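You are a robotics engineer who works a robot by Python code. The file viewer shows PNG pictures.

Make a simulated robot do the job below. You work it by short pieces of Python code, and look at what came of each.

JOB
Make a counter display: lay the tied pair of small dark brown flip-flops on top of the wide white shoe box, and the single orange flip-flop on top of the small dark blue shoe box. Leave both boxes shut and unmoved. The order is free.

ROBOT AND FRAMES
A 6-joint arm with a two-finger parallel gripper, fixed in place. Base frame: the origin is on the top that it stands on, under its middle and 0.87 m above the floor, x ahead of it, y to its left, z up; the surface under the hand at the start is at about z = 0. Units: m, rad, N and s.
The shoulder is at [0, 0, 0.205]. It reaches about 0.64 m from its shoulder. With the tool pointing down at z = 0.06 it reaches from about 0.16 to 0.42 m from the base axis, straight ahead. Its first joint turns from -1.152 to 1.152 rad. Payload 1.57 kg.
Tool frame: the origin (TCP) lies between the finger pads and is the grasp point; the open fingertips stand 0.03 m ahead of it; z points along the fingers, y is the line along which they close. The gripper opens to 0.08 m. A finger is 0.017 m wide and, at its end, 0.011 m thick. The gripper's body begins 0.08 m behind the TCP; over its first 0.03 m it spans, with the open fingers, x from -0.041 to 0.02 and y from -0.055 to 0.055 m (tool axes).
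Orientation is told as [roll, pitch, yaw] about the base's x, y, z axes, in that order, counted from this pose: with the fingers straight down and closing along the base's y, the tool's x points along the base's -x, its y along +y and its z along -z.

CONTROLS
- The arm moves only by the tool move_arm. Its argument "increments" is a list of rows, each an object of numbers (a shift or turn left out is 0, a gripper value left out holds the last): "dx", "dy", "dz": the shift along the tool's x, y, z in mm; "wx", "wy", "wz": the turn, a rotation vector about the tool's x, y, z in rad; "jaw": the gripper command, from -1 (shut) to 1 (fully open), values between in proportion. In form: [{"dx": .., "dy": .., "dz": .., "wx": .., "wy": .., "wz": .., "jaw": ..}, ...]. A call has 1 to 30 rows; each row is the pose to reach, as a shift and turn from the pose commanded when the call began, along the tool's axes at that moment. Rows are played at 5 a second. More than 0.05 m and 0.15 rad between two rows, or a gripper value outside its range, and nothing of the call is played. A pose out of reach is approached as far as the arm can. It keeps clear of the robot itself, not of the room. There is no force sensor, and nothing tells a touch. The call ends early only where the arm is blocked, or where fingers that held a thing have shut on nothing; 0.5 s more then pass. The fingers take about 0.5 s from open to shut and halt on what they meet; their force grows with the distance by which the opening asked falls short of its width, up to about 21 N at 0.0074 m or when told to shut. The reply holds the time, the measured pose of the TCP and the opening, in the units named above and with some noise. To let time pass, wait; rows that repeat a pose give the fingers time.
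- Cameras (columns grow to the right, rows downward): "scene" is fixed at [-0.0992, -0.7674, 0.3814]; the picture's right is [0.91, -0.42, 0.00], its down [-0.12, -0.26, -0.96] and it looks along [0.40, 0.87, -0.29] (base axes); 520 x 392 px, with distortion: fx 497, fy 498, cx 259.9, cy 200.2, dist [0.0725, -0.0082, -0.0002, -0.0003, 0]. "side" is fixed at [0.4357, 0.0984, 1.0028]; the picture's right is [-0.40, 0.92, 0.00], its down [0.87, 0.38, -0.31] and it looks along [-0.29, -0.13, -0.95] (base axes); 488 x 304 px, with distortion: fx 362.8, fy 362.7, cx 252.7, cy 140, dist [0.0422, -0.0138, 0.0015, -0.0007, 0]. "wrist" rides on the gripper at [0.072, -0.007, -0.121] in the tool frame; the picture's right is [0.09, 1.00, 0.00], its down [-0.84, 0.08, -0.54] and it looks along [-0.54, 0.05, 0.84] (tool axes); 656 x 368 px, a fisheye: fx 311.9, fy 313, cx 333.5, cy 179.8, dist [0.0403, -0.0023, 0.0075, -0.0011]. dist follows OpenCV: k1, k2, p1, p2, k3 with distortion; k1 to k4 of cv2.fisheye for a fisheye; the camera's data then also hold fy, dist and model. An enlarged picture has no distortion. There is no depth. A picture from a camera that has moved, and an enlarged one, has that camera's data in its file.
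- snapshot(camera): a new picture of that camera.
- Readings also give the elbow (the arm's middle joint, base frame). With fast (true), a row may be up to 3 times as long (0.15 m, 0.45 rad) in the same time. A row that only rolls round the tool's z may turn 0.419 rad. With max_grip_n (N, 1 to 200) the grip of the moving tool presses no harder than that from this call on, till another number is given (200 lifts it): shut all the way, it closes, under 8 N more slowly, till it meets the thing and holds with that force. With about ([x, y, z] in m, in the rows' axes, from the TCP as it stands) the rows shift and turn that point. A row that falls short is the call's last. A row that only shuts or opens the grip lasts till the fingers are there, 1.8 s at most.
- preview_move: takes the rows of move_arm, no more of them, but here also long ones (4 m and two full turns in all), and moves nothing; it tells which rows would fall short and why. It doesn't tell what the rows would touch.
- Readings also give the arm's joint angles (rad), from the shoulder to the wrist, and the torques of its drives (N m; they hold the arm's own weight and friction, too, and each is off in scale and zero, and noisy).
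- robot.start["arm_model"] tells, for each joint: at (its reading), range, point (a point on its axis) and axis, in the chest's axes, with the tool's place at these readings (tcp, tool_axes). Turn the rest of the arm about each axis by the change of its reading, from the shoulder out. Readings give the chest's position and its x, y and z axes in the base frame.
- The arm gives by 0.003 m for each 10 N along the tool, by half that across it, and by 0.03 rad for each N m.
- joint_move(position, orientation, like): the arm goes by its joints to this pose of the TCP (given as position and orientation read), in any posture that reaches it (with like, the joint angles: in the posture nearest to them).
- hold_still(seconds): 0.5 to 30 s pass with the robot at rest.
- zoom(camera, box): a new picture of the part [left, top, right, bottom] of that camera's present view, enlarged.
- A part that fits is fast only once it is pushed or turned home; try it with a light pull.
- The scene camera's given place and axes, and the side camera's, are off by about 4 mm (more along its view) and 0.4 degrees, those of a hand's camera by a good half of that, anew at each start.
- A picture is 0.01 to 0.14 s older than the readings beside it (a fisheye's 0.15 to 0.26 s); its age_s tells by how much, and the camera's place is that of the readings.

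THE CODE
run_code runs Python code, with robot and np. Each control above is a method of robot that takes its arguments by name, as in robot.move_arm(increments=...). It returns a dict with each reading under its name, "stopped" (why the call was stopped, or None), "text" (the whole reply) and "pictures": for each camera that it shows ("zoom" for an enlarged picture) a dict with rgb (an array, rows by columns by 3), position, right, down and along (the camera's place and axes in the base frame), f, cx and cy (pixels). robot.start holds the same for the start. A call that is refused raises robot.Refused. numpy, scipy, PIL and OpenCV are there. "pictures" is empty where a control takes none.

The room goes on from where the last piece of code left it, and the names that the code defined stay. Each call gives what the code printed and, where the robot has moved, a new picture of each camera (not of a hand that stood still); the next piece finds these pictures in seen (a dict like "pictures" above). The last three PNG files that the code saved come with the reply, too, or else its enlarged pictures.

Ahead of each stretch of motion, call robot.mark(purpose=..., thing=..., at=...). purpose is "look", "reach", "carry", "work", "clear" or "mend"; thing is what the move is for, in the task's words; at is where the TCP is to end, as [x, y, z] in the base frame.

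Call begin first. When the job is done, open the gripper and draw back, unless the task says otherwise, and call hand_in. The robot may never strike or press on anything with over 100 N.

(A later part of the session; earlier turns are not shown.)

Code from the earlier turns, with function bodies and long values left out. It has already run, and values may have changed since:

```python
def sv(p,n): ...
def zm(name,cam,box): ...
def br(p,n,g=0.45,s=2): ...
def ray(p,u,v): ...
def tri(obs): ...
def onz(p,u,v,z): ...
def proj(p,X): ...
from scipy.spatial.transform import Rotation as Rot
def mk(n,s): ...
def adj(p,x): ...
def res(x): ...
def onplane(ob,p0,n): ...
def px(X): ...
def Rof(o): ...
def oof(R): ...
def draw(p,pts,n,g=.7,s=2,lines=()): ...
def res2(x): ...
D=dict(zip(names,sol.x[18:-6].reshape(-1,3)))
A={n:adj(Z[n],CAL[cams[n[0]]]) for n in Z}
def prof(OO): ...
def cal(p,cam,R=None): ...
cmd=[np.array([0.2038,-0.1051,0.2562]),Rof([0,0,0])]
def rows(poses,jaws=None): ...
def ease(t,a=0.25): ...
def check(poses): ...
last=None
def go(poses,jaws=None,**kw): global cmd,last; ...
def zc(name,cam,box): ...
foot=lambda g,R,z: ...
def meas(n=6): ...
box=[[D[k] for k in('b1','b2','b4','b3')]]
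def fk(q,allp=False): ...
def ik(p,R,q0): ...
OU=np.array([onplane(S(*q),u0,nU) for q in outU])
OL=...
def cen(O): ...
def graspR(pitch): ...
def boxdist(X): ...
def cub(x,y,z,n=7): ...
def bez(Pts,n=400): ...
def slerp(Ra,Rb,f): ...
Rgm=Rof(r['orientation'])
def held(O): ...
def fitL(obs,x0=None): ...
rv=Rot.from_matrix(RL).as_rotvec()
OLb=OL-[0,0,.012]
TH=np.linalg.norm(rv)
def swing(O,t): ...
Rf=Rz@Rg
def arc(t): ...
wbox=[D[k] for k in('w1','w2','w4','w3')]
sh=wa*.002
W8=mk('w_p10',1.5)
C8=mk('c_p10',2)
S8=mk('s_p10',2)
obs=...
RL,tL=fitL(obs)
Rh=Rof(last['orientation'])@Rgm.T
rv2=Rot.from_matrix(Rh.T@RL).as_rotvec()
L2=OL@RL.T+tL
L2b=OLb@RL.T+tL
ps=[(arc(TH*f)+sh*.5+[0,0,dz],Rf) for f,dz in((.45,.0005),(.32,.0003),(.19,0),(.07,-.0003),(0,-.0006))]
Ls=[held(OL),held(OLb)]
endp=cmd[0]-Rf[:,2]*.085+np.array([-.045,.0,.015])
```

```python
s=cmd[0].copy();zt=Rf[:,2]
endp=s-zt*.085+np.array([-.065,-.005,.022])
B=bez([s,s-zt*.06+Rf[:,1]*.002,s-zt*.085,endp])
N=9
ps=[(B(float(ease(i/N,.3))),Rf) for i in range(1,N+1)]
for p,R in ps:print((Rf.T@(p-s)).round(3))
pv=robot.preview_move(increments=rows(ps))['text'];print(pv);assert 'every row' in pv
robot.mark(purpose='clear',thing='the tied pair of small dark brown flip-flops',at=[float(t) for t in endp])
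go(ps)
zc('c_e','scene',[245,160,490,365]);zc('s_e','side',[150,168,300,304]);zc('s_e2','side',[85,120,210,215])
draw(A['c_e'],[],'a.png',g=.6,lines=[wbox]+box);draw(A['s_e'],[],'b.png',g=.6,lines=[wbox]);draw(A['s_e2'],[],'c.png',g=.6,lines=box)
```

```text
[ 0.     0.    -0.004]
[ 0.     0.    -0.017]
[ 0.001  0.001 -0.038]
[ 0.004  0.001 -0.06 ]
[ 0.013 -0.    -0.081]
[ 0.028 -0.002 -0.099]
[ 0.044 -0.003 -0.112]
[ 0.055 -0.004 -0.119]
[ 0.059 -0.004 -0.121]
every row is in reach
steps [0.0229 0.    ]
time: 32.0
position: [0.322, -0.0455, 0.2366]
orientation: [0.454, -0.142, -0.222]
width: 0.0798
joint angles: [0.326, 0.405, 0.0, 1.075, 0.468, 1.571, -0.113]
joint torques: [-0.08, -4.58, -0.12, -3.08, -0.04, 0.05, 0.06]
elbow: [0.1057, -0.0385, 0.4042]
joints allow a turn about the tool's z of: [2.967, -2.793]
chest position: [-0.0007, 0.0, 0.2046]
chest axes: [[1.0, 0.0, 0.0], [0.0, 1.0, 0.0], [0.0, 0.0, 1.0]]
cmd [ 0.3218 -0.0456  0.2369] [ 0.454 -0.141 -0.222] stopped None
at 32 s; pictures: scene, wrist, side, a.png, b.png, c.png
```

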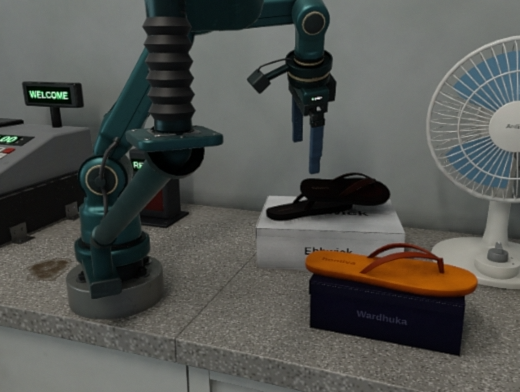

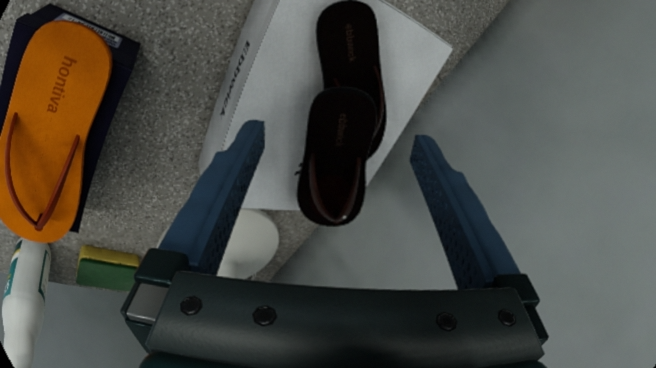

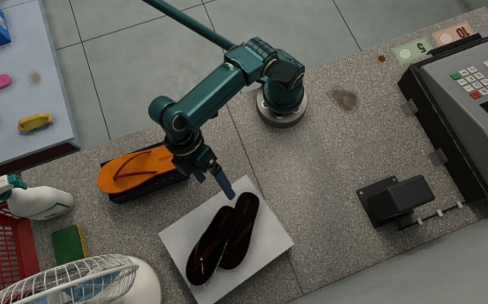

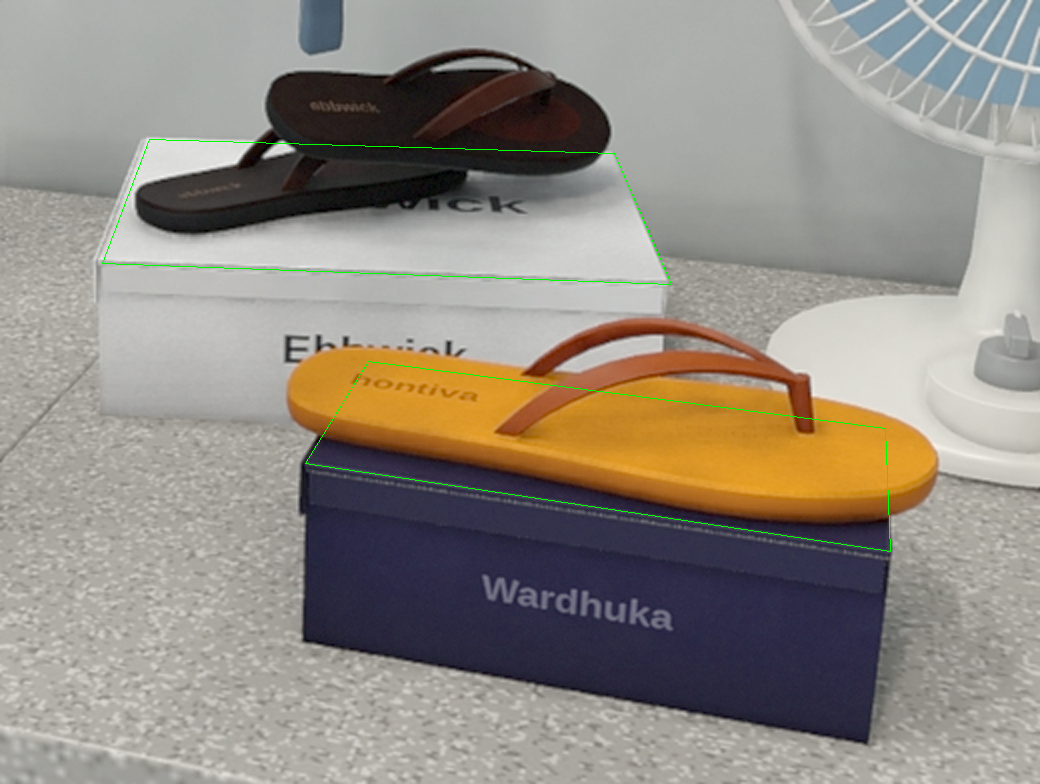

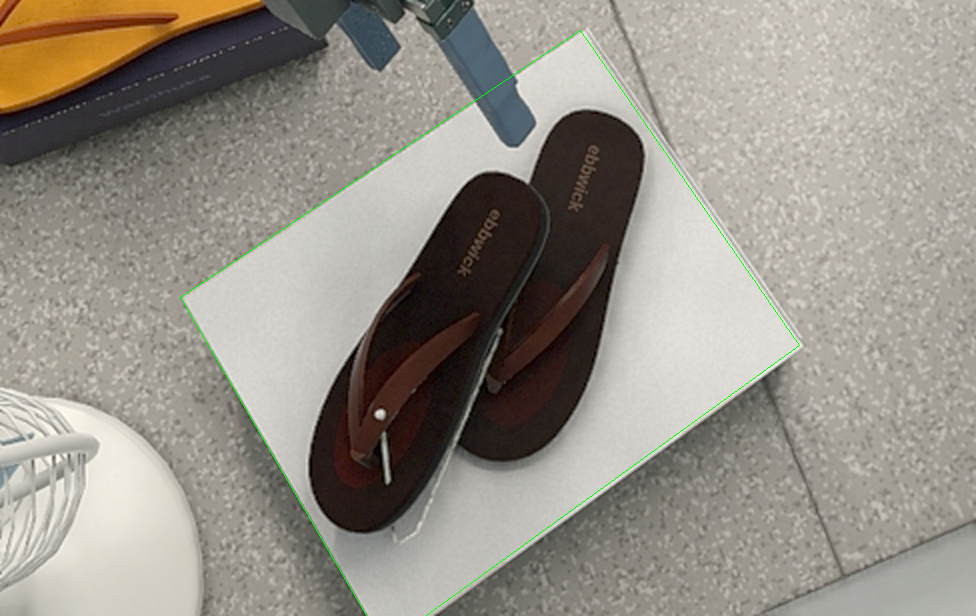

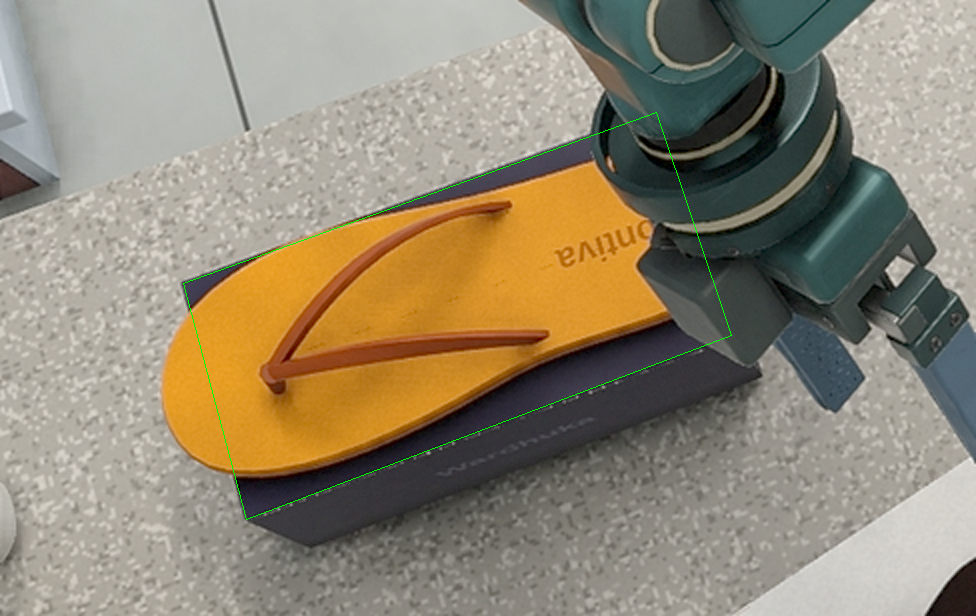

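Request:
hand_in()

```text
Handed in.
```

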